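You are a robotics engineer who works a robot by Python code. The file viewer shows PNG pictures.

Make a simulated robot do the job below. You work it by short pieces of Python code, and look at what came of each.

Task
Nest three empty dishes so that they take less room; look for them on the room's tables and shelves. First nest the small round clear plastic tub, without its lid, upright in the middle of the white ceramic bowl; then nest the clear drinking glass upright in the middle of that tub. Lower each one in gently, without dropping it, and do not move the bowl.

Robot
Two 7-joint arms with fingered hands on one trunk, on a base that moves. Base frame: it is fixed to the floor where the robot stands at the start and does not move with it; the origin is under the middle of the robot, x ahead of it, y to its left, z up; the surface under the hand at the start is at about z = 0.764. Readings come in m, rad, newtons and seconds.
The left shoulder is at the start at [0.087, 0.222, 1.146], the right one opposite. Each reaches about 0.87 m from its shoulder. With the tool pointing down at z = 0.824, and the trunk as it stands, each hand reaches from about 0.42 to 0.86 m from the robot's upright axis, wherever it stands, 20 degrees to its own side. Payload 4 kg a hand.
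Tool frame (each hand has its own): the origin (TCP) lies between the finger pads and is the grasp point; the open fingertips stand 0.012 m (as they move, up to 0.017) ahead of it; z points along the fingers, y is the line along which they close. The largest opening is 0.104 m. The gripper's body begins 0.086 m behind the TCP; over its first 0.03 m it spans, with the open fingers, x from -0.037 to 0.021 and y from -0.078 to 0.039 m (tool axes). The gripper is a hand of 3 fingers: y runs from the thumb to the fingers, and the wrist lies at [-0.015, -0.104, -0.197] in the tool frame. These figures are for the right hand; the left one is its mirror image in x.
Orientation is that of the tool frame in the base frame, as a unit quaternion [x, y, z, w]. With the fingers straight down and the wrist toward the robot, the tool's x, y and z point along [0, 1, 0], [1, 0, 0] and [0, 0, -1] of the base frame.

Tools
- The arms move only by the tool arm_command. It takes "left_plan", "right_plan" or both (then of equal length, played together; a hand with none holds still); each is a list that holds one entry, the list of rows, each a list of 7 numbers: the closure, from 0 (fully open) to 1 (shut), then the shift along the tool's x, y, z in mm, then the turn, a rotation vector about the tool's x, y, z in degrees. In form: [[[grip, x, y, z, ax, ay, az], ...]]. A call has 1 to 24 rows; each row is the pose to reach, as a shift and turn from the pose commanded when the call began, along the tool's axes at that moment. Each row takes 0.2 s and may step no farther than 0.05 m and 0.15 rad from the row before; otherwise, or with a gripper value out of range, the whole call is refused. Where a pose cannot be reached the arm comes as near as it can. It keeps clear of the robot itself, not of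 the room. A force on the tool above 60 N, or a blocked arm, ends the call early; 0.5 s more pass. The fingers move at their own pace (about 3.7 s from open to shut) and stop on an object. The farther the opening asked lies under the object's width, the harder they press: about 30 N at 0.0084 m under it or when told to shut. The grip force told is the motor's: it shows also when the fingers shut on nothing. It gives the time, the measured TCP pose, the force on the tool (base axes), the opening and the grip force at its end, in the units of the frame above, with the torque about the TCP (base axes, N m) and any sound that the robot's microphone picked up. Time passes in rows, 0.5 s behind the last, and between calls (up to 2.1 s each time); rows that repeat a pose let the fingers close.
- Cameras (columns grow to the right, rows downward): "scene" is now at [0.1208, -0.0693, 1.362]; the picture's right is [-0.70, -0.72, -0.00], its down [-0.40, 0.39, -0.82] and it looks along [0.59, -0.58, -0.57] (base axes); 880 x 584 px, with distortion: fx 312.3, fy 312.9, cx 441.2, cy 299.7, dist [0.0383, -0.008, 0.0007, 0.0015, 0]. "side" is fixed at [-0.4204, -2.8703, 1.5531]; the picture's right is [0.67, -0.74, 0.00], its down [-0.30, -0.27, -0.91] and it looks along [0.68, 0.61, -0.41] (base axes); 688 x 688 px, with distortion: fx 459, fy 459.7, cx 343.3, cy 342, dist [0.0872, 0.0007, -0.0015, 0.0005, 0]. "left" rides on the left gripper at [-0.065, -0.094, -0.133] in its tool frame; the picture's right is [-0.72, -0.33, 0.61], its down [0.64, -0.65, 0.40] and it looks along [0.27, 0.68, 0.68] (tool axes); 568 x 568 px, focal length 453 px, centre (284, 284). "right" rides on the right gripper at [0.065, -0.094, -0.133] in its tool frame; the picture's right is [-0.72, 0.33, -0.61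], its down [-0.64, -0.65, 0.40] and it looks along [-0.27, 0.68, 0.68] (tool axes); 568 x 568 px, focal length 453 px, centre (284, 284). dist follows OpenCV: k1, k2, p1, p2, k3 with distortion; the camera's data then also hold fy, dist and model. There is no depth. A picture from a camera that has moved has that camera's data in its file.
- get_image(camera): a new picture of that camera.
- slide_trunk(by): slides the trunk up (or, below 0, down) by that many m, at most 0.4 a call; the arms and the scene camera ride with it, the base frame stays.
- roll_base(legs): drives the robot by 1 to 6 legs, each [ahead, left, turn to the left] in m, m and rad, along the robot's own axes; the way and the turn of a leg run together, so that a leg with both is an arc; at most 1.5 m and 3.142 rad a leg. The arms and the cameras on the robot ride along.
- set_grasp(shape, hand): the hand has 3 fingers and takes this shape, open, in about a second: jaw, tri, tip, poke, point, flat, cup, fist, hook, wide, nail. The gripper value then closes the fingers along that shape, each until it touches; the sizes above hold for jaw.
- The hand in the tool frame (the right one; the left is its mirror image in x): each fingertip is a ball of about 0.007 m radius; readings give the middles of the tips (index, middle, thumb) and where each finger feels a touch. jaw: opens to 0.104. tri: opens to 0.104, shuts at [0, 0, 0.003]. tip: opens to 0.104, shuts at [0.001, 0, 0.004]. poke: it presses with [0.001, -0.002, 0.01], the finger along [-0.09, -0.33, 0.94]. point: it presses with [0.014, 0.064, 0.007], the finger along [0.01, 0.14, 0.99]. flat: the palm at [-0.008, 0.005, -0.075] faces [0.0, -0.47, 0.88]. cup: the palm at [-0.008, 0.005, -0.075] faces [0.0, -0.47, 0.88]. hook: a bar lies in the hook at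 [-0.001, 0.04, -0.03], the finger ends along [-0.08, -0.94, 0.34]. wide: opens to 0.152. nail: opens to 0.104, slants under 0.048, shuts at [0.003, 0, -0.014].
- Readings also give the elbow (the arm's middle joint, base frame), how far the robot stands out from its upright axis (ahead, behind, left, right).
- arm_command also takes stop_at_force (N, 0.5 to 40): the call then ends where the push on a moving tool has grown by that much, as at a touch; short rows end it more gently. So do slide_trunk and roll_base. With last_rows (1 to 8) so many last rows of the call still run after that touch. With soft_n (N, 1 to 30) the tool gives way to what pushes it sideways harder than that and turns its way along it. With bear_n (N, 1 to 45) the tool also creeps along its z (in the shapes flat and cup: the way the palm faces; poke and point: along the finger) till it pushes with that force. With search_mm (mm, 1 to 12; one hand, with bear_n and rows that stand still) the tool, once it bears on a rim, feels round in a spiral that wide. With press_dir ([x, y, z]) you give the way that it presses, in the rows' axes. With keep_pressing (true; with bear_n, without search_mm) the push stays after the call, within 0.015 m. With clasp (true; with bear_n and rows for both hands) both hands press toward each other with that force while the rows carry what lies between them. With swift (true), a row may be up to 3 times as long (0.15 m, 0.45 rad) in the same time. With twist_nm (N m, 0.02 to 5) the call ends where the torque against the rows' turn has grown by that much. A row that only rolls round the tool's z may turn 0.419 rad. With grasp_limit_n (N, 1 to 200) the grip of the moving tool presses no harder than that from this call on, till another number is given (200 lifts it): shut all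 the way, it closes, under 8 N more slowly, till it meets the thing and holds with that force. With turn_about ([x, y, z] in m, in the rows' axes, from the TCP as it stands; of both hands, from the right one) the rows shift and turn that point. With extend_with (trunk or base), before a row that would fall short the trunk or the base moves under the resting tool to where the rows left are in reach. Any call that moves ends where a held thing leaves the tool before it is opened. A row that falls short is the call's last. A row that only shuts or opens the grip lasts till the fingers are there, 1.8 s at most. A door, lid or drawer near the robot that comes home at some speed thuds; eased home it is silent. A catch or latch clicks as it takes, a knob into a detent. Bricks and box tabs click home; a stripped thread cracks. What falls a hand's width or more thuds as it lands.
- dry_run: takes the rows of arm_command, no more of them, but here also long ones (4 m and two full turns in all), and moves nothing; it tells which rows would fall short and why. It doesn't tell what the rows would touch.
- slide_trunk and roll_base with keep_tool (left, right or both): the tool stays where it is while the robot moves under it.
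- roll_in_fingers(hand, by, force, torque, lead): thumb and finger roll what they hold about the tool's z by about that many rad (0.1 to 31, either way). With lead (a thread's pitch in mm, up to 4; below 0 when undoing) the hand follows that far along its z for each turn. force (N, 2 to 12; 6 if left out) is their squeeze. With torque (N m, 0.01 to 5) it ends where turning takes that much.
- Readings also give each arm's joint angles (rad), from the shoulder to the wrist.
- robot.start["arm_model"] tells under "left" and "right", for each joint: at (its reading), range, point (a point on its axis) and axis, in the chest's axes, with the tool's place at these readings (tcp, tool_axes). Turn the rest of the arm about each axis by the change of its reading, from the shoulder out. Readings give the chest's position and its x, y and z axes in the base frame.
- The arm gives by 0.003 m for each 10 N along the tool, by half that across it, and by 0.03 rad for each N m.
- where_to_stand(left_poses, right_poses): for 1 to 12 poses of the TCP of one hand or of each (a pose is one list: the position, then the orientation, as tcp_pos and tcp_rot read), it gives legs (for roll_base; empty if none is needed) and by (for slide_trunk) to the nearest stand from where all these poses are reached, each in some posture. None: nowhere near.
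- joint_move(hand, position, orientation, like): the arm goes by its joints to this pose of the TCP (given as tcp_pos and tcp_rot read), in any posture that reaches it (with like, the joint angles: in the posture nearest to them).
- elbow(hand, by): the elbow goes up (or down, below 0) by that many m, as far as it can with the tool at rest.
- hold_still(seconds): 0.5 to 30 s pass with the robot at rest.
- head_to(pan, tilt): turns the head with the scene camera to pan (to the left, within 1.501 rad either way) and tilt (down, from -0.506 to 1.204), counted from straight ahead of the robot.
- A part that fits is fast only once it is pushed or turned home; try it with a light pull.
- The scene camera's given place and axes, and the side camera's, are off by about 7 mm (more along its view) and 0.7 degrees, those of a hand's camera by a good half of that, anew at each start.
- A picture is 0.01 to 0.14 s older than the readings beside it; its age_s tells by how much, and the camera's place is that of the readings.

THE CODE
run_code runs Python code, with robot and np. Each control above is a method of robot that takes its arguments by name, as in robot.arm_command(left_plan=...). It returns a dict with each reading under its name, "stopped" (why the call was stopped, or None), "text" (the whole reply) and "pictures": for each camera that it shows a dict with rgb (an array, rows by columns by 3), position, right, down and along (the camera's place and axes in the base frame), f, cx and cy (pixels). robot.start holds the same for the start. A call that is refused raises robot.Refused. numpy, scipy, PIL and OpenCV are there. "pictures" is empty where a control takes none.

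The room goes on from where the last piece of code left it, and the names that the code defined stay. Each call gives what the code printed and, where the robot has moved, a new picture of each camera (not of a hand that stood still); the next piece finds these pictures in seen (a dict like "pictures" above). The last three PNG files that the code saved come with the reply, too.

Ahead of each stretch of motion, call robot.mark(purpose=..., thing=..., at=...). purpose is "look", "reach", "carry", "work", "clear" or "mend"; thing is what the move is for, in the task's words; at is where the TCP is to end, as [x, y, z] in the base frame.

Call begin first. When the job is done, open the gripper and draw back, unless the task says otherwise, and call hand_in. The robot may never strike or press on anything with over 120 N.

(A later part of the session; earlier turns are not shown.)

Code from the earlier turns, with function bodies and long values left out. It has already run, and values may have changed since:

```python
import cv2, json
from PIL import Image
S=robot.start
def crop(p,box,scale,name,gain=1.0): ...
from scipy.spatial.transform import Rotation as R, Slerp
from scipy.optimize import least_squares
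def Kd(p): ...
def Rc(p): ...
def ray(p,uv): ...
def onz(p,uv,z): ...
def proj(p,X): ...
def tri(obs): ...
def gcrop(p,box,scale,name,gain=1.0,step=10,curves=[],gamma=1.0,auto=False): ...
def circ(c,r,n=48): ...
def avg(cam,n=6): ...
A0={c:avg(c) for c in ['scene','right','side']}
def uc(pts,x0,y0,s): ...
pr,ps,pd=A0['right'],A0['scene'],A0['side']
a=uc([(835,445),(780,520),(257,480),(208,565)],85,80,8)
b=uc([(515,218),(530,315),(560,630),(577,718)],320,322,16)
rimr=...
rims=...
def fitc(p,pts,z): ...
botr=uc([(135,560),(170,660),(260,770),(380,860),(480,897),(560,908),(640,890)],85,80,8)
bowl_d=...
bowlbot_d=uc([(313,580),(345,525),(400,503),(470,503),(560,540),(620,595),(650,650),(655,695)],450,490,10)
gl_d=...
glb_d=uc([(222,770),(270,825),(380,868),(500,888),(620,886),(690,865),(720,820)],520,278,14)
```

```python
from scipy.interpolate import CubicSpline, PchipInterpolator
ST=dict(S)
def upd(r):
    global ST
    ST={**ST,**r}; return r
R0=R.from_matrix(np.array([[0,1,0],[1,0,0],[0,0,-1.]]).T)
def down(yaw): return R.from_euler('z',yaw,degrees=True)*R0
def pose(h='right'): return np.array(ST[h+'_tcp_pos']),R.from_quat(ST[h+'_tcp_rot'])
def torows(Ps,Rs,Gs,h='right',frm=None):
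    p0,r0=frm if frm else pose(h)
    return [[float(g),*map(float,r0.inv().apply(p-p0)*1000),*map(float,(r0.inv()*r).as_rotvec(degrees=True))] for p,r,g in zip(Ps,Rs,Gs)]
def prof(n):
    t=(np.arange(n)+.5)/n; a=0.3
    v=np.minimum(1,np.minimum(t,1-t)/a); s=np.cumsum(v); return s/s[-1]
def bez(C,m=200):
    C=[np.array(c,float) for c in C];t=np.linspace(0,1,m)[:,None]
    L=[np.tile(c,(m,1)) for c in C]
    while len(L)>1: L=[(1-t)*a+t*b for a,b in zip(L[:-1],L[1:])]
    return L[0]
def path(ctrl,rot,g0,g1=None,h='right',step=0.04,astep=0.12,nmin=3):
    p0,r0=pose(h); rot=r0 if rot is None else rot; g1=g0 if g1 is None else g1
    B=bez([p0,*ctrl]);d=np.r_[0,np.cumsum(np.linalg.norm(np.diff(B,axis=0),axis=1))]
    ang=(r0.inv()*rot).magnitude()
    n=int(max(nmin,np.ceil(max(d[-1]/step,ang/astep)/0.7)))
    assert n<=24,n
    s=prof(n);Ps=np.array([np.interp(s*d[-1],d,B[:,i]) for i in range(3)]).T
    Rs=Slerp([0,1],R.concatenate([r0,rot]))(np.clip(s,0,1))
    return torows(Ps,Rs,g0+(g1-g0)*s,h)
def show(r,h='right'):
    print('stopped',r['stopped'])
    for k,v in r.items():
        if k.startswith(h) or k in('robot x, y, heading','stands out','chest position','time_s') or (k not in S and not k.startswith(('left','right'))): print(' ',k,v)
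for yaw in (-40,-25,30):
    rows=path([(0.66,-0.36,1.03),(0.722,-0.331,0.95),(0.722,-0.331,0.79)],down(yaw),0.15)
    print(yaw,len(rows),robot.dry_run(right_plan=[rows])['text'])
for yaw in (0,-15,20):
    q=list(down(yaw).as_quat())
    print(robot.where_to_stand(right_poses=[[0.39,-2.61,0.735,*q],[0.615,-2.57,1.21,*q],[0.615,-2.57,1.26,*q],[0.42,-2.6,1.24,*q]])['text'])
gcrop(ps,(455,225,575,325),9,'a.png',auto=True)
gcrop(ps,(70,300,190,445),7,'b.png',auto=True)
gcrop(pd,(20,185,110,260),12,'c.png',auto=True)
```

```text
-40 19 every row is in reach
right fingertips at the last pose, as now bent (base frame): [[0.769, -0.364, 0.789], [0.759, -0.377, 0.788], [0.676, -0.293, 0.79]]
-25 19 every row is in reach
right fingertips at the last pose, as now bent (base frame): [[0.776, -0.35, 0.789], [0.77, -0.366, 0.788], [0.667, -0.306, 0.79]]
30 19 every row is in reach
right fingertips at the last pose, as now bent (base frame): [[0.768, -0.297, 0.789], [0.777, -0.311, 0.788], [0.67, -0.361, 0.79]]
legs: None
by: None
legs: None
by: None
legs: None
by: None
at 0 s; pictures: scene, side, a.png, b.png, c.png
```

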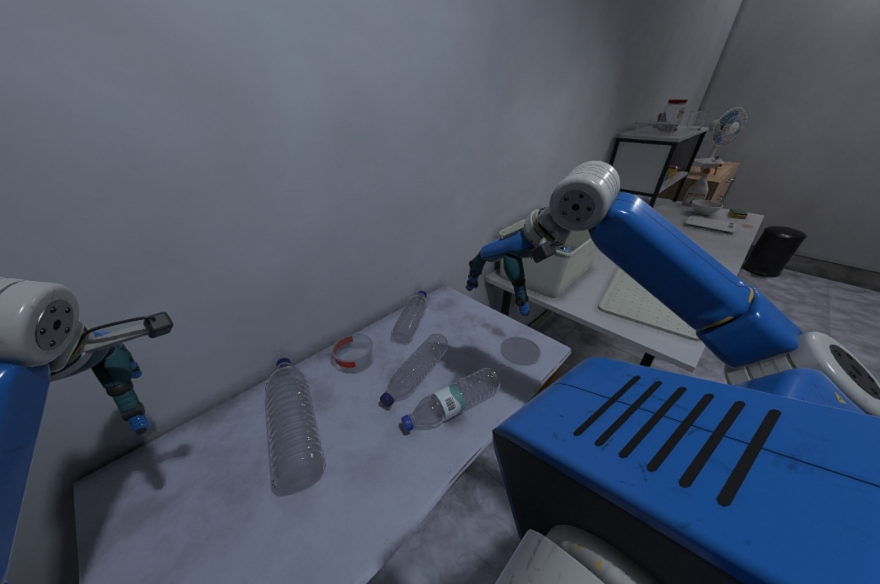

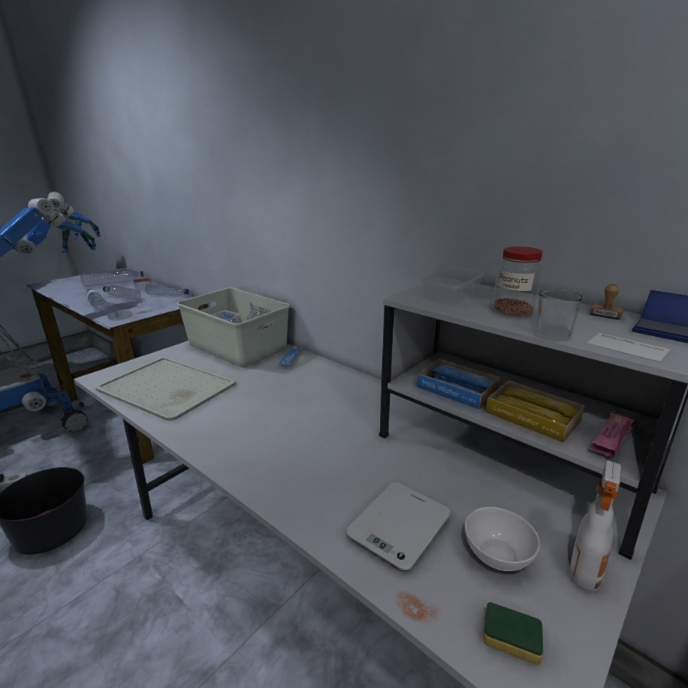

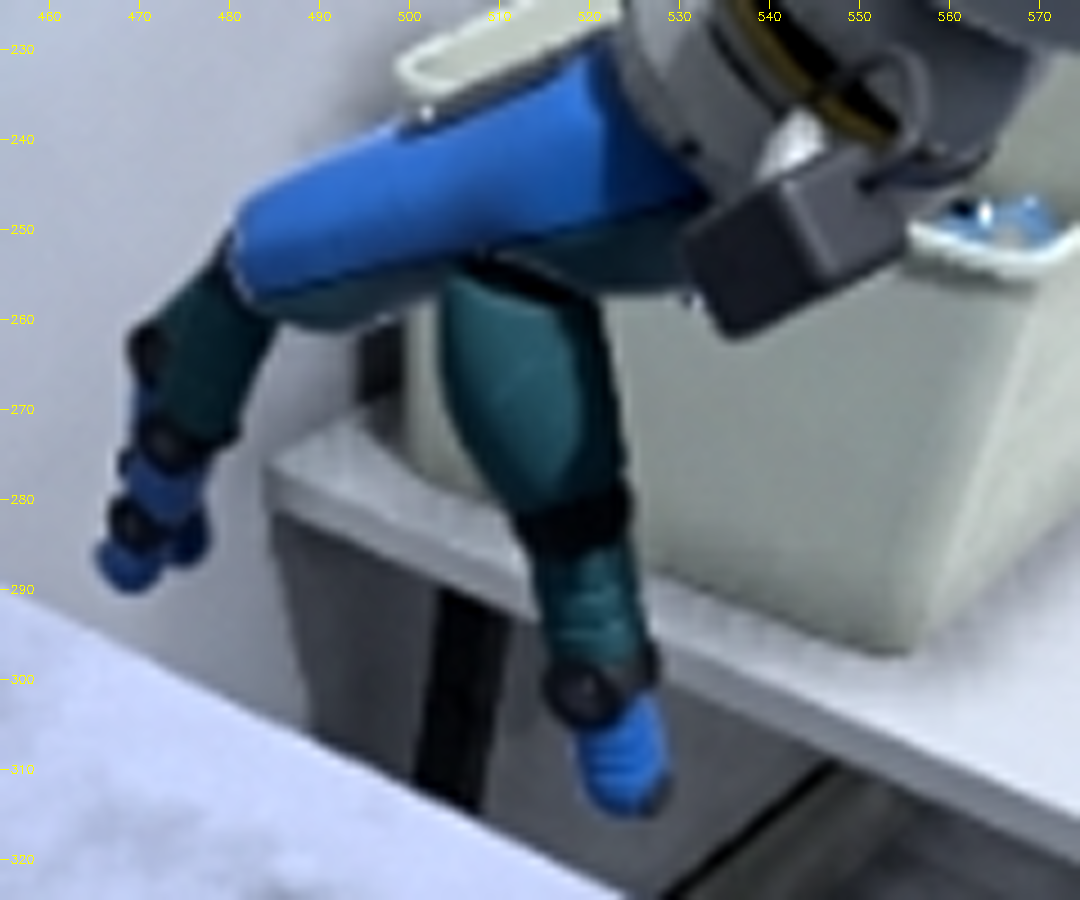

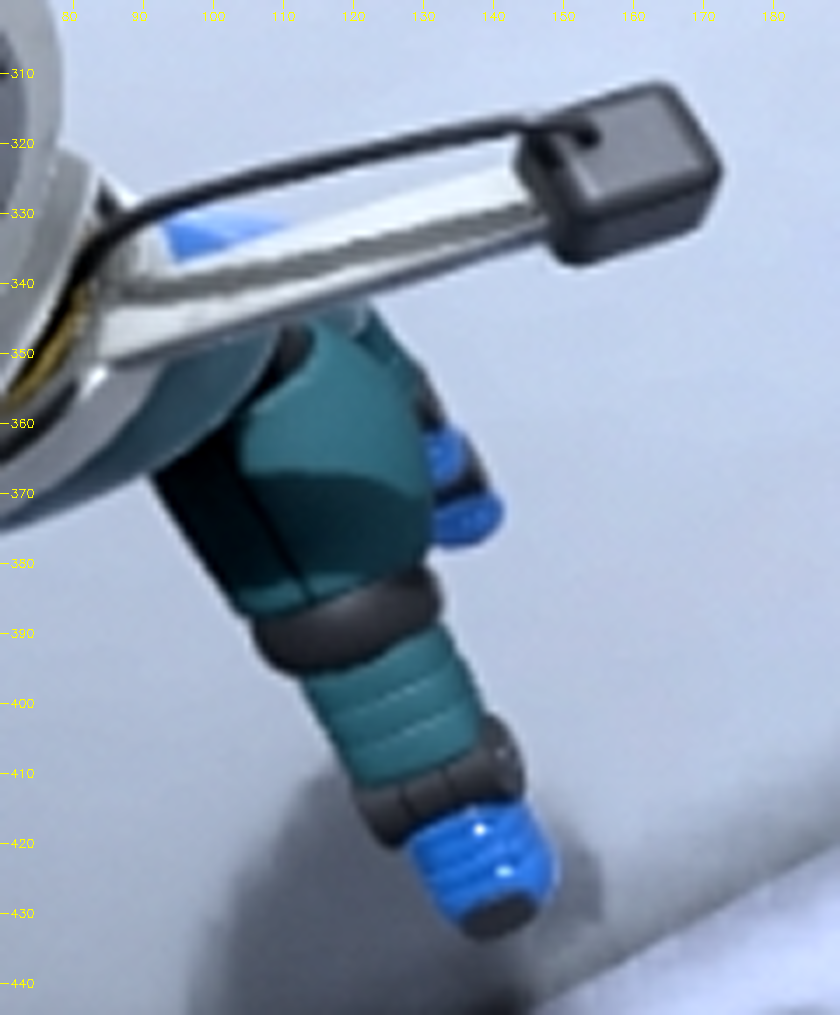

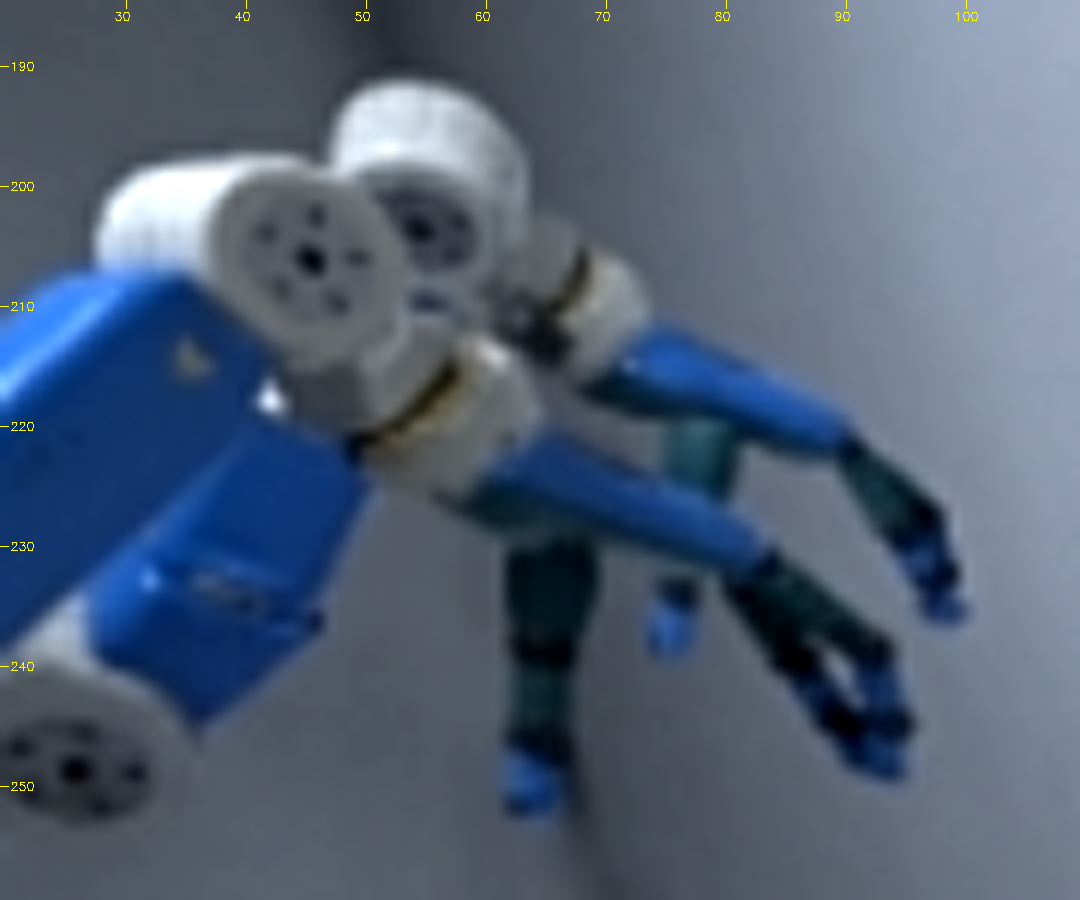

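```python
robot.mark(purpose='reach',thing='small round clear plastic tub',at=[0.722,-0.331,0.795])
r=upd(robot.set_grasp(shape='wide',hand='right'));print(r['right_width'],r['right_fingertips'])
rows=path([(0.60,-0.385,1.02),(0.712,-0.332,0.96),(0.718,-0.331,0.86)],down(-38),0.0,0.14)
r=upd(robot.arm_command(right_plan=[rows]));show(r)
```

```text
0.1502 [[0.0065, 0.082, -0.0132], [-0.0114, 0.0823, -0.0123], [-0.0008, -0.0827, -0.0139]]
stopped None
  time_s 4.4
  right_tcp_pos [0.6471, -0.3624, 0.9717]
  right_tcp_rot [0.849, 0.528, 0.0, 0.0]
  right_contact_force [0.0, -0.5, -0.1]
  right_torque [0.0, -0.01, 0.0]
  right_width 0.1359
  right_gripper_force 0.1
  right_shape wide
  right_fingertips [[0.0061, 0.0737, -0.0078], [-0.0108, 0.0755, -0.0057], [0.0004, -0.0749, -0.0074]]
  right_joint angles [-1.15, 2.552, 0.918, 1.527, 1.456, -0.813, 1.265]
  right_elbow [0.2611, -0.424, 1.2899]
  right hand out of reach, approached as far as the arm can row 11 (row 11: joint 1, 2 at its end (1 is at the shoulder); short by 0.036 m and 0.052 rad)
  right joints allow a turn about the tool's z of [0.0, -0.524]
  robot x, y, heading [0.002, 0.003, 0.0]
  stands out [0.726, 0.304, 0.297, 0.503]
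  chest position [0.0021, -0.0017, 1.1386]
at 4 s; pictures: scene, right, side
```

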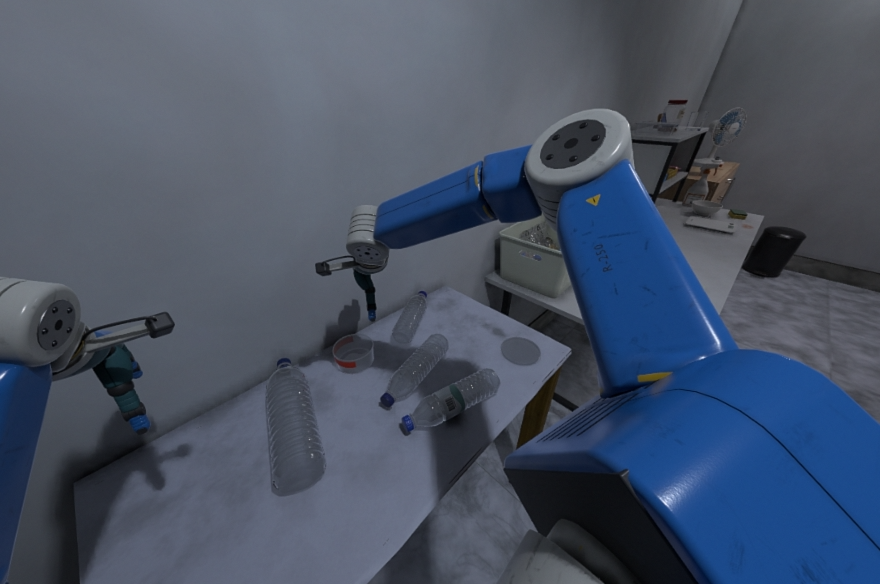

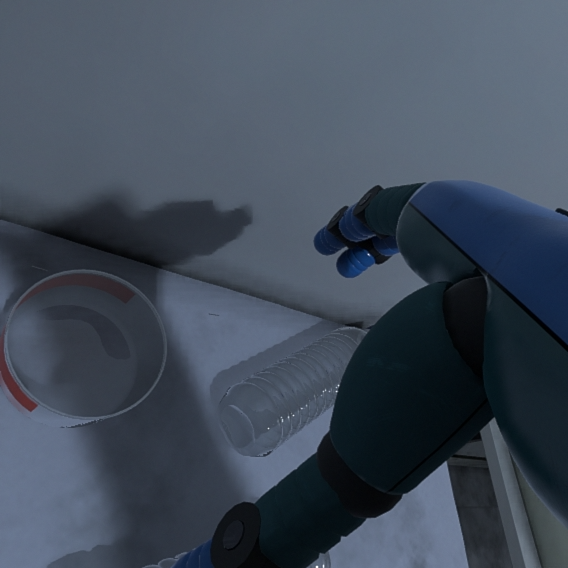

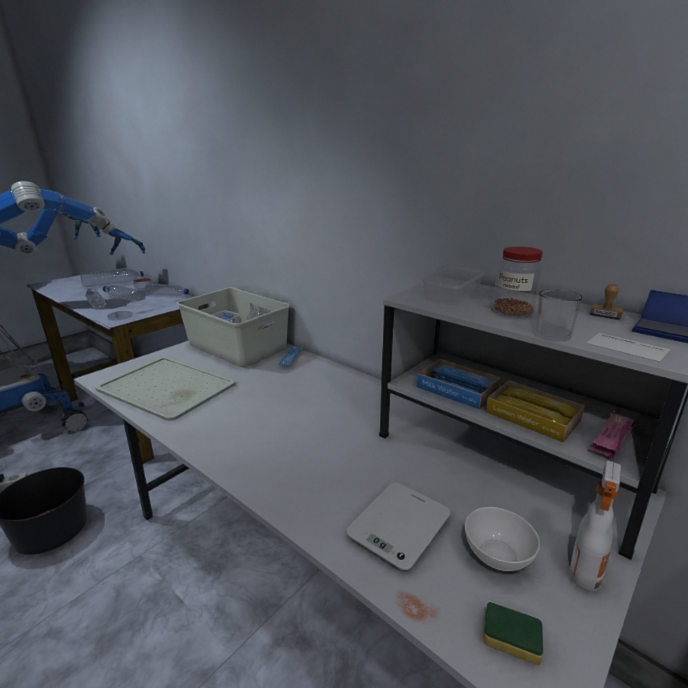

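```python
AM=S['arm_model']
def fk(q,h='right',chest=None):
    m=AM[h];Rm=np.eye(3);t=np.zeros(3);pts=[]
    for i in range(7):
        p=np.array(m['point'][i]);a=np.array(m['axis'][i]);a=a/np.linalg.norm(a)
        pts.append(Rm@p+t)
        Ri=R.from_rotvec(a*(q[i]-m['at'][i])).as_matrix()
        t=t+Rm@(p-Ri@p);Rm=Rm@Ri
    cp,ca=chest if chest else (np.array(ST['chest position']),np.array(ST['chest axes']).T)
    T=R.from_matrix(ca@Rm@np.array(m['tool_axes']).T)
    return cp+ca@(Rm@np.array(m['tcp'])+t),T,cp+np.array(pts)@ca.T
p,T,pts=fk(ST['right_joint angles']);print(p,T.as_quat(),pts[3])
def ik(p,T,q0,h='right',chest=None,w=0.003):
    lo,hi=np.array(AM[h]['range']).T
    def f(q):
        a,b,_=fk(q,h,chest);return np.r_[a-p,0.3*(b.inv()*T).as_rotvec(),w*(q-q0)]
    r=least_squares(f,np.clip(q0,lo+.01,hi-.01),bounds=(lo,hi));return r.x,np.linalg.norm(r.fun[:6])
for q0 in ([0.8,0.6,0.5,1.2,0.5,-1,0.5],[0.3,1.2,0.9,1.2,1.0,-1,0.8],[0,1.5,1,1.2,1.4,-0.8,1.2],[-0.5,2,1,1.2,1.4,-0.8,1.2],ST['right_joint angles']):
    for z in (0.86,0.79):
        q,e=ik(np.array([0.72,-0.331,z]),down(-38),np.array(q0));print(z,q,round(e,4),fk(q)[2][3])
rows=path([(0.712,-0.334,0.92),(0.72,-0.331,0.79)],down(-38),0.1,0.14)
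print(robot.dry_run(right_plan=[rows])['text'])
A1={c:avg(c) for c in ['scene','right']}
gcrop(A1['right'],(0,250,190,440),6,'a.png',auto=True)
```

```text
[ 0.6439 -0.3616  0.9751] [0.8494 0.5277 0.0001 0.0027] [ 0.2594 -0.4221  1.2903]
0.86 [ 0.763   0.3733 -0.0164  1.2507 -0.0427 -1.5142  0.7101] 0.0 [ 0.3263 -0.3067  0.9511]
0.79 [ 0.7012  0.3219 -0.0117  1.1482 -0.0961 -1.3524  0.739 ] 0.0 [ 0.3124 -0.2959  0.931 ]
0.86 [ 0.7826  0.5327 -0.2426  1.2523  0.1706 -1.504   0.8708] 0.0001 [ 0.3257 -0.346   0.9725]
0.79 [ 0.7169  0.4604 -0.2293  1.1496  0.0891 -1.353   0.8819] 0.0001 [ 0.3137 -0.3303  0.9475]
0.86 [ 0.8248  0.6557 -0.435   1.2554  0.3396 -1.4713  0.9974] 0.0001 [ 0.327  -0.3728  0.997 ]
0.79 [ 0.7548  0.577  -0.4274  1.1524  0.2503 -1.3324  1.0064] 0.0001 [ 0.3171 -0.3564  0.9685]
0.86 [-1.1519  2.5656  0.7618  1.6437  1.2251 -0.6603  1.7355] 0.1218 [ 0.2616 -0.4221  1.2869]
0.79 [-1.1519  2.5656  0.661   1.7083  1.0885 -0.5737  1.8991] 0.161 [ 0.2608 -0.4243  1.2849]
0.86 [-1.1519  2.5656  0.7618  1.6437  1.2251 -0.6603  1.7356] 0.1218 [ 0.2616 -0.4221  1.2869]
0.79 [-1.1519  2.5656  0.661   1.7083  1.0885 -0.5737  1.899 ] 0.161 [ 0.2608 -0.4243  1.2849]
right hand would fall short: row 1, 2, 3, 4, 5, 6, 7, 8 (row 1: joint 1, 2 at its end (1 is at the shoulder); short by 0.006 m and 0.0 rad; another posture of the arm reaches the last pose; with extend_with the robot looks for a place from which the rows are in reach)
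right fingertips at the last pose, as now bent (base frame): [[0.783, -0.371, 0.797], [0.773, -0.385, 0.795], [0.661, -0.284, 0.797]]
at 4 s; pictures: scene, side, a.png
```

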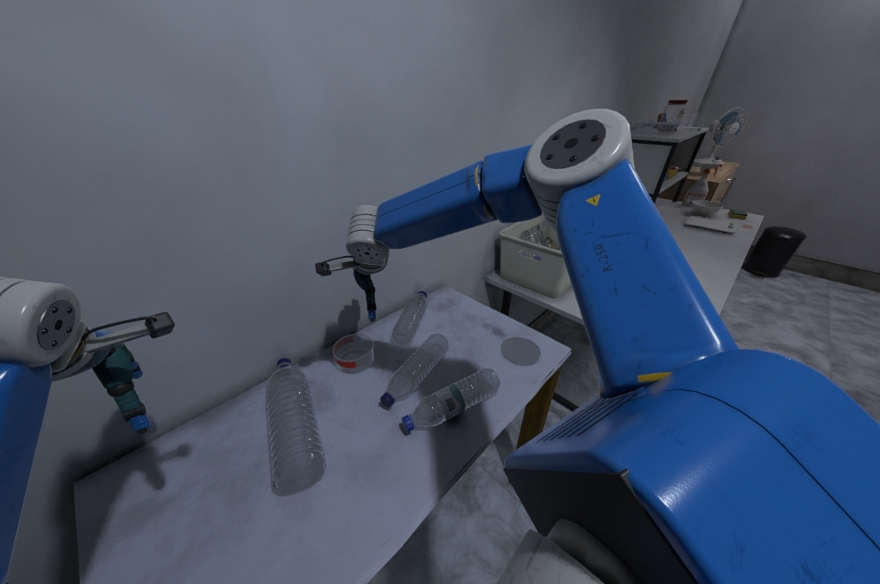

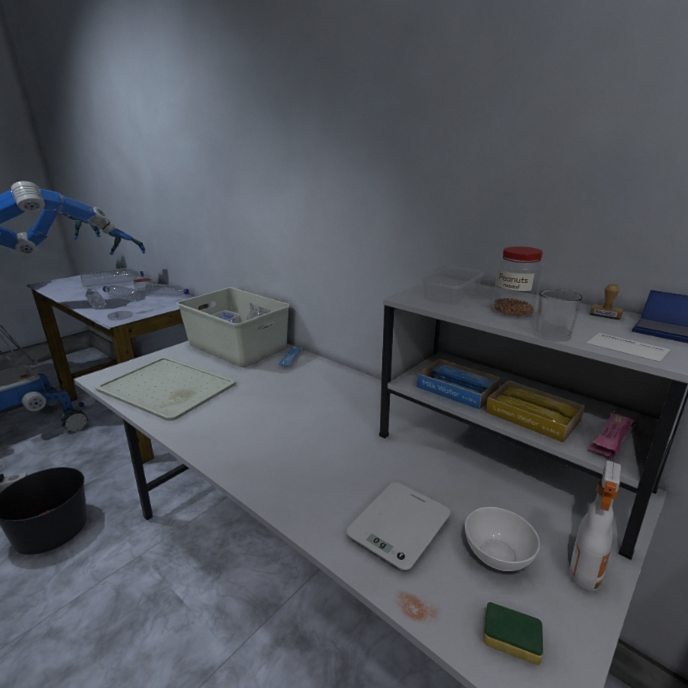

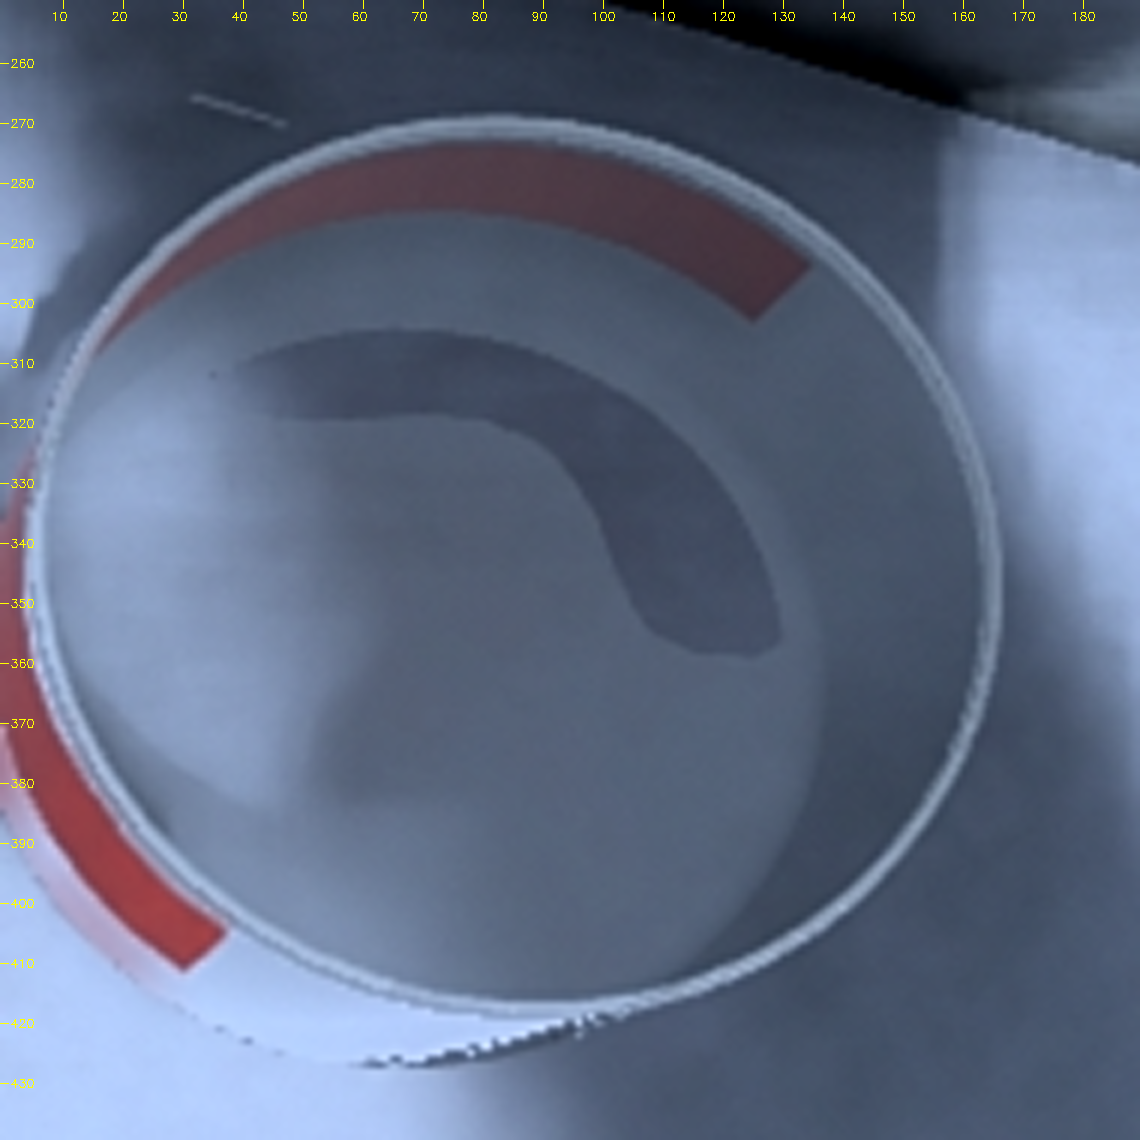

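```python
rim1=uc([(500,121),(350,147),(220,205),(110,315),(50,440),(33,560),(55,690),(130,825),(250,925),(400,990),(550,1009),(700,982),(840,905),(945,775),(994,600),(960,410),(860,275),(720,175),(610,133)],0,250,6)
for z in (0.795,0.80,0.805,0.81,0.815): print(z,fitc(pr,rimr,z),fitc(A1['right'],rim1,z))
c1=uc([(813,263),(752,323),(230,932),(184,972)],0,250,6)
for u,v in zip(a,c1): print(tri([(pr,u),(A1['right'],v)]))
print('edge',[onz(A1['right'],u,0.76) for u in [(101,250),(189,277)]])
qa=np.array(ST['right_joint angles'])
for tgt,yaw in (((0.70,-0.336,0.90),-38),((0.715,-0.332,0.89),-38)):
  for q0 in ([0.76,0.37,0,1.25,0,-1.5,0.7],[0.82,0.66,-0.43,1.25,0.34,-1.47,1.0],[1.0,0.95,-0.95,1.25,0.8,-1.3,1.3]):
    qb,e=ik(np.array(tgt),down(yaw),np.array(q0));print(qb,e,fk(qb)[2][3])
    print(np.array([fk(qa+(qb-qa)*s)[0] for s in np.linspace(0,1,7)]).T)
```

```text
0.795 (array([ 0.7286, -0.3305,  0.0536]), np.float64(0.0006)) (array([ 0.7146, -0.3397,  0.0529]), np.float64(0.0003))
0.8 (array([ 0.723 , -0.3315,  0.0529]), np.float64(0.0006)) (array([ 0.7126, -0.3385,  0.0521]), np.float64(0.0003))
0.805 (array([ 0.7174, -0.3325,  0.0522]), np.float64(0.0006)) (array([ 0.7106, -0.3372,  0.0512]), np.float64(0.0003))
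0.81 (array([ 0.7117, -0.3336,  0.0515]), np.float64(0.0006)) (array([ 0.7085, -0.336 ,  0.0503]), np.float64(0.0003))
0.815 (array([ 0.7061, -0.3346,  0.0508]), np.float64(0.0006)) (array([ 0.7065, -0.3347,  0.0495]), np.float64(0.0003))
(array([ 0.75  , -0.3582,  0.8101]), [array([-0.1,  0. ]), array([ 0.2, -0.1])])
(array([ 0.7498, -0.3581,  0.7914]), [array([-0.3, -0. ]), array([ 0.5, -0.2])])
(array([ 0.6622, -0.3124,  0.8096]), [array([0.2, 0. ]), array([-0.3,  0.1])])
(array([ 0.6624, -0.3124,  0.7906]), [array([0.2, 0. ]), array([-0.3,  0.1])])
edge [array([ 0.8084, -0.3404,  0.76  ]), array([ 0.8101, -0.4228,  0.76  ])]
[ 0.7531  0.4072  0.0018  1.3902 -0.0144 -1.6427  0.6813] 1.0812432787964111e-05 [ 0.3234 -0.3181  0.9528]
[[ 0.6439  0.6026  0.5047  0.4519  0.4939  0.602   0.7   ]
 [-0.3616 -0.5705 -0.719  -0.7739 -0.7181 -0.5609 -0.336 ]
 [ 0.9751  1.1146  1.1338  1.0409  0.9189  0.8579  0.9   ]]
[ 0.8123  0.7153 -0.3947  1.3943  0.3795 -1.5855  0.9904] 1.100272030233969e-05 [ 0.3198 -0.3903  1.0045]
[[ 0.6439  0.6034  0.5183  0.4754  0.5146  0.6103  0.7   ]
 [-0.3616 -0.5576 -0.6918 -0.7372 -0.6823 -0.5383 -0.336 ]
 [ 0.9751  1.0947  1.1091  1.0277  0.9224  0.8687  0.9   ]]
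[ 1.0555  0.9959 -0.9536  1.4075  0.7756 -1.3897  1.29  ] 1.0110484758808942e-05 [ 0.3238 -0.4329  1.0961]
[[ 0.6439  0.6042  0.5282  0.4962  0.5386  0.6238  0.7   ]
 [-0.3616 -0.5489 -0.6723 -0.7063 -0.6442 -0.507  -0.336 ]
 [ 0.9751  1.083   1.0924  1.0144  0.9199  0.8748  0.9   ]]
[ 0.7839  0.394  -0.0098  1.3051 -0.0248 -1.5886  0.6936] 5.0812045291969415e-06 [ 0.3306 -0.3115  0.9587]
[[ 0.6439  0.6044  0.5039  0.4506  0.497   0.612   0.715 ]
 [-0.3616 -0.5756 -0.7296 -0.7871 -0.729  -0.5653 -0.332 ]
 [ 0.9751  1.1202  1.1394  1.0402  0.9107  0.8464  0.89  ]]
[ 0.8436  0.6826 -0.4146  1.3093  0.363  -1.5388  0.9847] 4.710534292750115e-06 [ 0.3287 -0.379   1.0063]
[[ 0.6439  0.6044  0.5164  0.4734  0.5177  0.6204  0.715 ]
 [-0.3616 -0.5645 -0.7044 -0.7517 -0.6933 -0.5422 -0.332 ]
 [ 0.9751  1.0997  1.1129  1.0244  0.9118  0.8557  0.89  ]]
[ 1.0726  0.9434 -0.9688  1.3217  0.7615 -1.3586  1.2713] 4.361085867090633e-06 [ 0.3341 -0.4195  1.0914]
[[ 0.6439  0.6042  0.5249  0.4934  0.5413  0.6335  0.715 ]
 [-0.3616 -0.5571 -0.6862 -0.7208 -0.6542 -0.5098 -0.332 ]
 [ 0.9751  1.0868  1.0934  1.0073  0.9061  0.8601  0.89  ]]
at 4 s; pictures: none, as the robot has not moved
```

```python
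tgt=[0.69,-0.34,0.91]
qb,e=ik(np.array(tgt),down(-30),np.array([0.85,0.75,-0.5,1.35,0.45,-1.5,1.0]));print(qb,e)
robot.mark(purpose='mend',thing='small round clear plastic tub',at=tgt)
try:
    r=upd(robot.joint_move(hand='right',position=tgt,orientation=list(map(float,down(-30).as_quat())),like=list(map(float,qb))));show(r)
except robot.Refused as ex: print('refused',ex)
```

```text
[ 0.7988  0.8299 -0.4484  1.4719  0.5337 -1.5143  0.9274] 1.0111804235021339e-05
stopped None
  time_s 8.5
  right_tcp_pos [0.6901, -0.3406, 0.9086]
  right_tcp_rot [0.867, 0.498, 0.001, 0.001]
  right_contact_force [0.0, -0.5, 0.2]
  right_torque [-0.01, 0.0, -0.01]
  right_width 0.1359
  right_gripper_force 0.0
  right_shape wide
  right_fingertips [[0.0061, 0.0737, -0.0078], [-0.0108, 0.0755, -0.0057], [0.0004, -0.0749, -0.0074]]
  right_joint angles [0.791, 0.824, -0.428, 1.496, 0.518, -1.538, 0.929]
  right_elbow [0.3046, -0.4197, 1.014]
  robot x, y, heading [0.002, 0.003, 0.0]
  stands out [0.767, 0.304, 0.297, 0.5]
  chest position [0.0038, -0.0015, 1.1363]
at 8 s; pictures: scene, right, side
```

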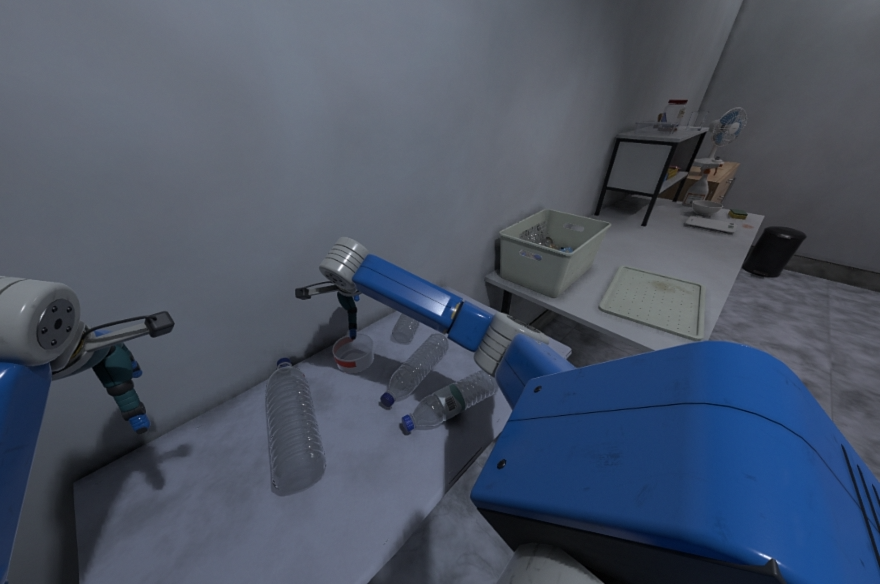

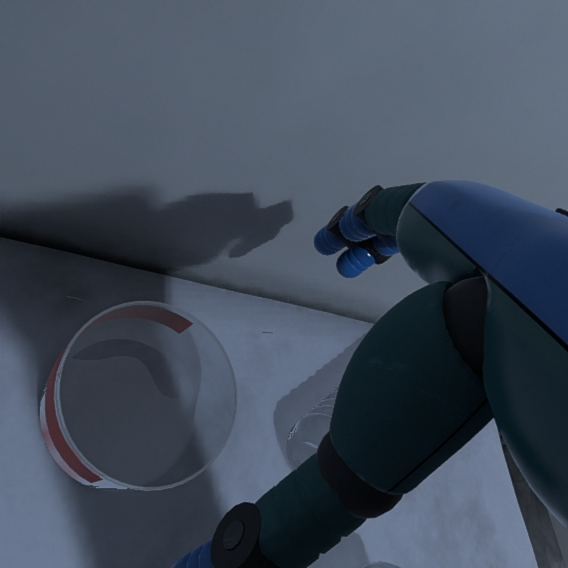

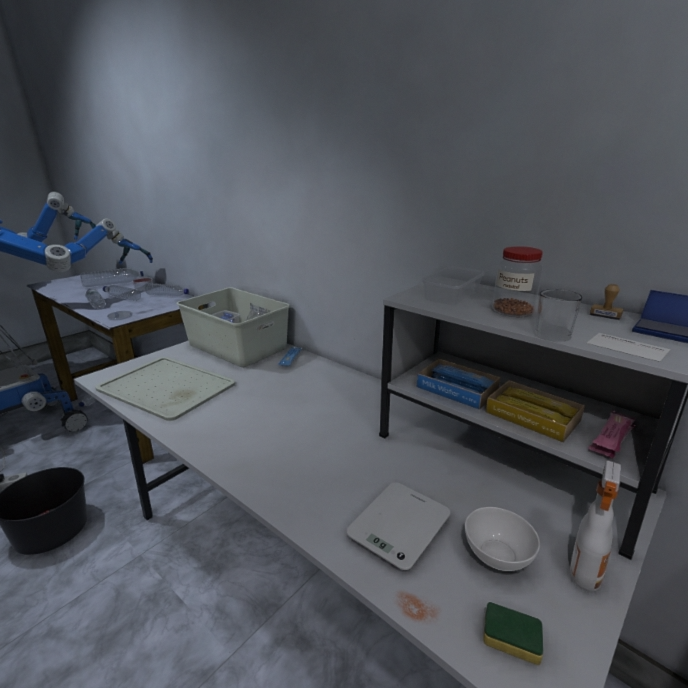

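```python
A2={c:avg(c) for c in ['scene','right']};T2=pose();tips2=np.array(ST['right_fingertips'])
gcrop(A2['right'],(30,285,250,505),5,'a.png',auto=True,curves=[circ([0.7065,-0.335,0.814],0.0497)])
def ballc(p,X,r,n=40):
    v=X-np.array(p['position']);v/=np.linalg.norm(v);e1=np.cross(v,[0,0,1]);e1/=np.linalg.norm(e1);e2=np.cross(v,e1)
    t=np.linspace(0,2*np.pi,n,endpoint=False)[:,None];return X+r*(np.cos(t)*e1+np.sin(t)*e2)
tw=T2[0]+T2[1].apply(tips2)
gcrop(A2['right'],(300,180,420,290),8,'b.png',auto=True,curves=[ballc(A2['right'],x,0.007) for x in tw[:2]])
T0=(np.array(S['right_tcp_pos']),R.from_quat(S['right_tcp_rot']));tw0=T0[0]+T0[1].apply(S['right_fingertips'])
c1_=gcrop(pr,(275,215,375,315),6,None,auto=True,curves=[ballc(pr,x,0.007) for x in tw0[:2]])
c2_=gcrop(pr,(165,468,265,568),6,None,auto=True,curves=[ballc(pr,tw0[2],0.0075)])
Image.fromarray(np.hstack([c1_,c2_])).save('c.png')
```

```text
at 8 s; pictures: a.png, b.png, c.png
```

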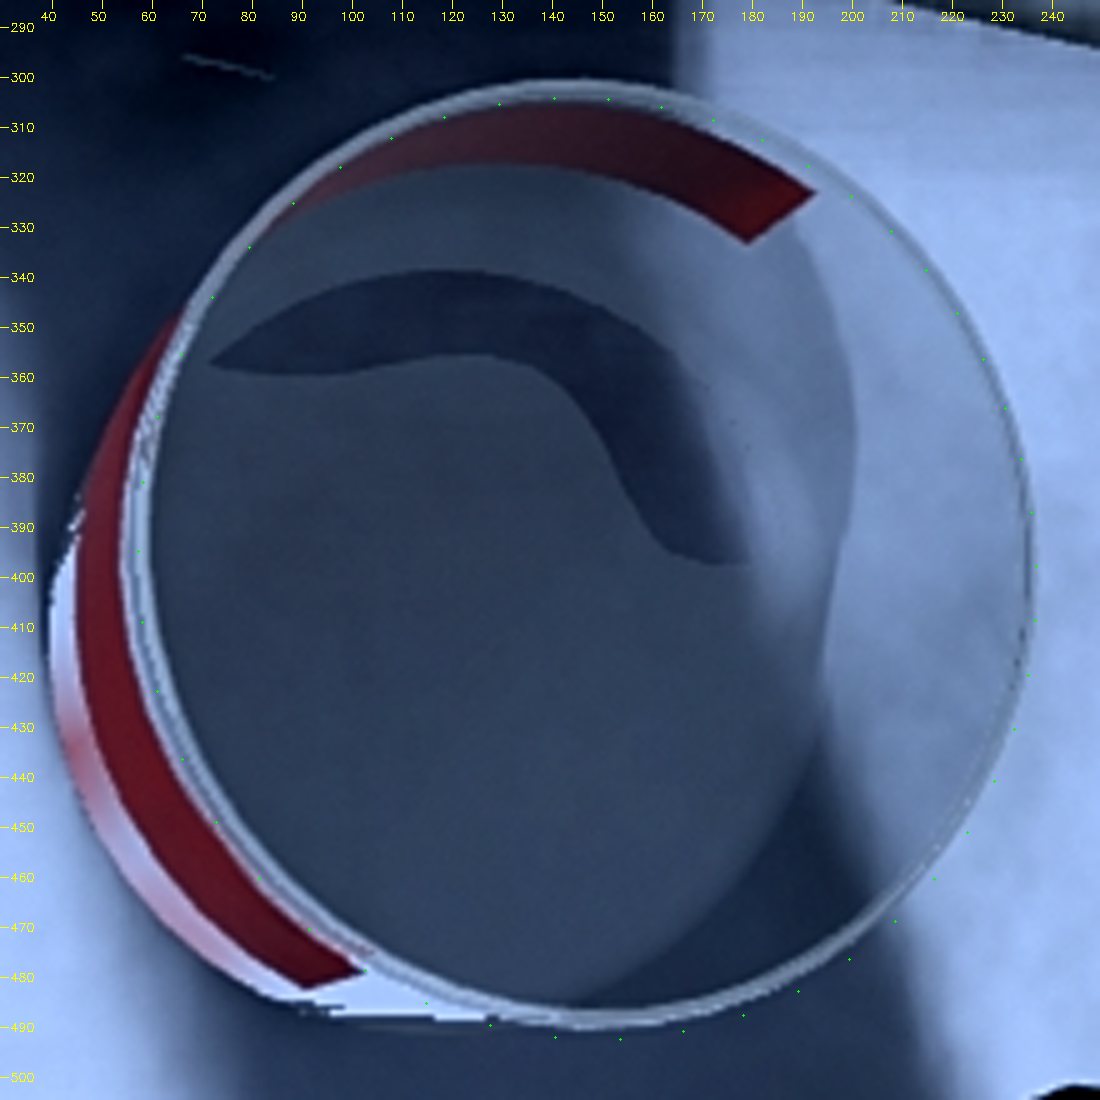

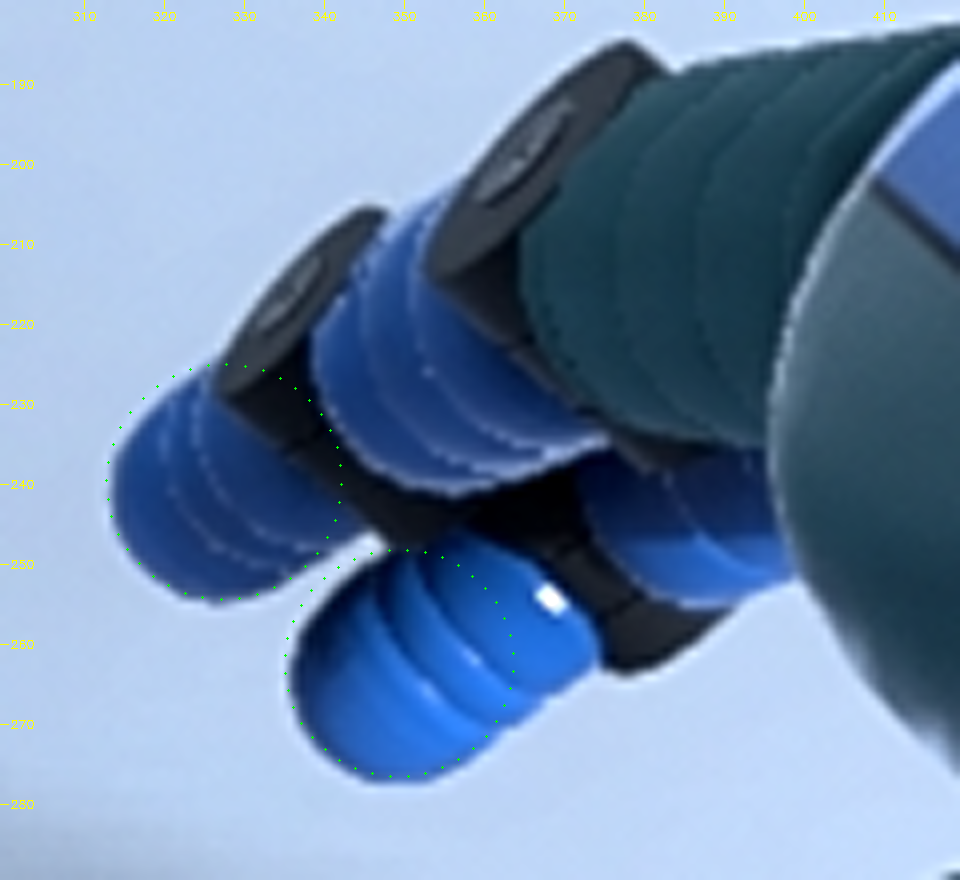

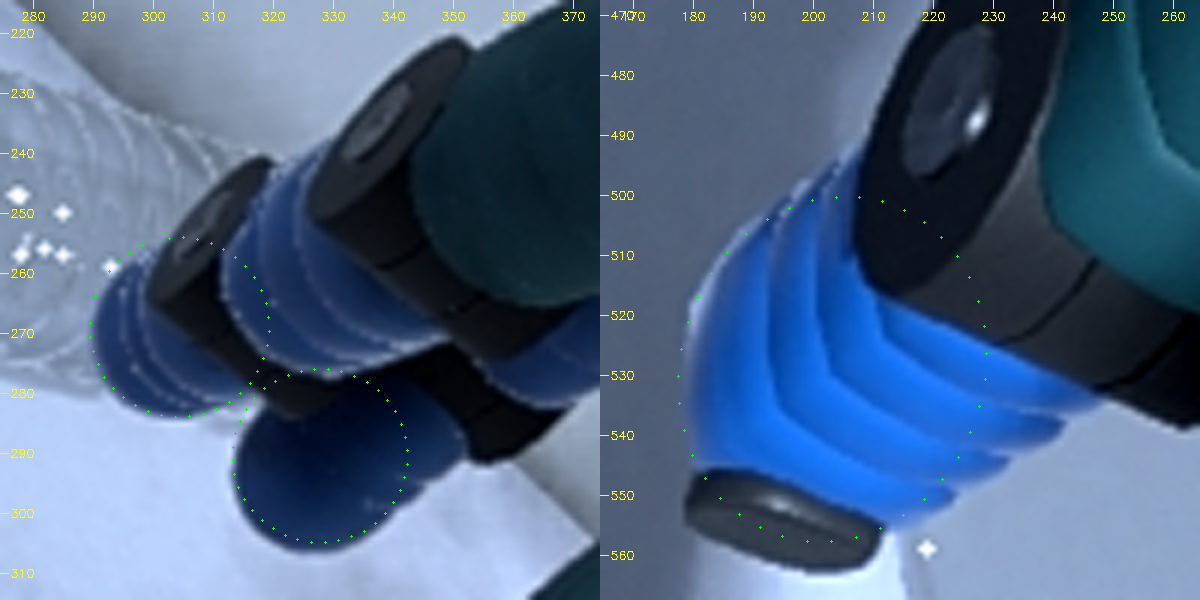

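```python
rim2=uc([(560,83),(450,101),(350,152),(260,228),(190,335),(155,450),(144,560),(160,690),(205,795),(290,900),(400,974),(500,1007),(610,1018),(740,997),(860,925),(950,820),(1010,690),(1031,560),(1010,410),(950,285),(860,185),(760,118),(660,89)],30,285,5)
c2=uc([(818,193),(747,245),(368,970),(305,990)],30,285,5)
for z in (0.805,0.81,0.815): print(z,fitc(A1['right'],rim1,z),fitc(A2['right'],rim2,z))
def corr(p,d):
    q=dict(p);M=Rc(p);q['position']=np.array(p['position'])+M@d[:3];M=M@R.from_rotvec(d[3:]).as_matrix()
    q['right'],q['down'],q['along']=M.T;return q
def rays(p,uv):
    K,d=Kd(p)
    n=cv2.undistortPointsIter(np.array(uv,float)[:,None],K,d,None,None,(3,100,1e-9))[:,0]
    v=np.c_[n,np.ones(len(n))]@Rc(p).T;return v/np.linalg.norm(v,axis=1)[:,None]
def cres(p,uv,c,r):
    v=rays(p,uv);o=np.array(p['position']);X=o+v*((c[2]-o[2])/v[:,2])[:,None]
    e=X[:,:2]-c[:2];n=np.linalg.norm(e,axis=1);e=np.c_[e/n[:,None],0*n];t=np.c_[-e[:,1],e[:,0],0*n]
    u0=proj(p,c+r*e);tt=proj(p,c+r*e+1e-4*t)-u0;tt/=np.linalg.norm(tt,axis=1)[:,None]
    d=np.array(uv)-u0;return d[:,0]*tt[:,1]-d[:,1]*tt[:,0]
views=[(pr,a,rimr),(A1['right'],c1,rim1),(A2['right'],c2,rim2)]
tipobs=[(A2['right'],tw[0],proj(A2['right'],tw[0])[0]+[0.3,0.3]),(A2['right'],tw[1],proj(A2['right'],tw[1])[0]+[0.5,0.7]),(pr,tw0[1],proj(pr,tw0[1])[0]+[0.2,1.0]),(pr,tw0[2],proj(pr,tw0[2])[0]+[1.0,0.5])]
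def f(x):
    d=x[:6];out=[d[:2]/0.003,d[2:3]/0.005,d[3:]/0.006]
    for i,(p,cs,rm) in enumerate(views):
        q=corr(p,d);out.append(((proj(q,x[6:18].reshape(4,3))-cs)/0.5).ravel())
        out.append(cres(q,rm,x[18:21],x[21]+(0.0006 if i==0 else 0))/0.7)
    for j,(p,X,u) in enumerate(tipobs): out.append((proj(corr(p,d),X)[0]-u)/(1.0 if j<3 else 2.5))
    return np.concatenate(out)
x0=np.r_[np.zeros(6),.75,-.358,.81,.75,-.358,.79,.662,-.312,.81,.662,-.312,.79,.7065,-.335,.814,.05]
rs=least_squares(f,x0,x_scale=0.001);print(rs.x,np.std(rs.fun));print(np.sqrt(np.diag(np.linalg.inv(rs.jac.T@rs.jac))))
DC=rs.x[:6];TUB=rs.x[18:21];RT=rs.x[21]
print('bottom',[ (z,fitc(corr(pr,DC),botr,z)) for z in (0.76,0.765,0.77)])
print('scratch',tri([(corr(A1['right'],DC),uc([(285,124)],0,250,6)[0]),(corr(A2['right'],DC),uc([(273,78)],30,285,5)[0])]))
```

```text
0.805 (array([ 0.7106, -0.3372,  0.0512]), np.float64(0.0003)) (array([ 0.7112, -0.3386,  0.0516]), np.float64(0.0006))
0.81 (array([ 0.7085, -0.336 ,  0.0503]), np.float64(0.0003)) (array([ 0.7097, -0.3365,  0.0505]), np.float64(0.0006))
0.815 (array([ 0.7065, -0.3347,  0.0495]), np.float64(0.0003)) (array([ 0.7082, -0.3343,  0.0494]), np.float64(0.0006))
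[ 0.0007 -0.0021  0.0002 -0.0073 -0.0039  0.0084  0.753  -0.3587  0.8061
  0.7528 -0.3584  0.787   0.6648 -0.3117  0.806   0.6649 -0.3116  0.787
  0.7094 -0.3348  0.8112  0.0501] 1.216447815708157
[0.0004 0.0004 0.0011 0.0016 0.0016 0.0025 0.0007 0.0009 0.0013 0.0007
 0.0009 0.0013 0.0006 0.0008 0.0011 0.0006 0.0008 0.0012 0.0005 0.0008
 0.0009 0.0002]
bottom [(0.76, (array([ 0.7146, -0.3351,  0.0487]), np.float64(0.0004))), (0.765, (array([ 0.7096, -0.336 ,  0.0481]), np.float64(0.0004))), (0.77, (array([ 0.7047, -0.3368,  0.0476]), np.float64(0.0004)))]
scratch (array([ 0.7758, -0.3038,  0.7621]), [array([ 0.3, -0.3]), array([-0.3,  0.4])])
at 8 s; pictures: none, as the robot has not moved
```

```python
def go(rows,**kw):
    t=robot.dry_run(right_plan=[rows])['text']
    if not t.startswith('every row'):
        print('NOT RUN',t);return None
    r=upd(robot.arm_command(right_plan=[rows],**kw));show(r);return r
Rg=down(-30)
G=np.array([TUB[0],TUB[1],0.8045])+Rg.apply([0.001,0,0])
robot.mark(purpose='reach',thing='small round clear plastic tub',at=list(map(float,G)))
r=go(path([G+[0,0,0.075],G+[0,0,0.05],G],Rg,0.106,0.19,step=0.02))
A3={c:avg(c,4) for c in ['right']}
gcrop(corr(A3['right'],DC),(110,220,440,568),3,'a.png',auto=True,step=20,curves=[circ(TUB,RT,90)])
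```

```text
stopped None
  time_s 10.4
  right_tcp_pos [0.7091, -0.3338, 0.8055]
  right_tcp_rot [0.865, 0.502, 0.0, -0.002]
  right_contact_force [0.9, 0.0, -0.8]
  right_torque [0.03, 0.0, 0.0]
  right_width 0.1239
  right_gripper_force 0.1
  right_shape wide
  right_fingertips [[0.006, 0.068, -0.0036], [-0.011, 0.0682, -0.0022], [0.0003, -0.0679, -0.0029]]
  right_joint angles [0.731, 0.703, -0.497, 1.293, 0.412, -1.311, 0.939]
  right_elbow [0.305, -0.3935, 0.9799]
  right joints allow a turn about the tool's z of [1.222, -1.571]
  robot x, y, heading [0.002, 0.003, 0.0]
  stands out [0.782, 0.304, 0.297, 0.472]
  chest position [0.0039, -0.0013, 1.1363]
at 10 s; pictures: scene, right, side, a.png
```

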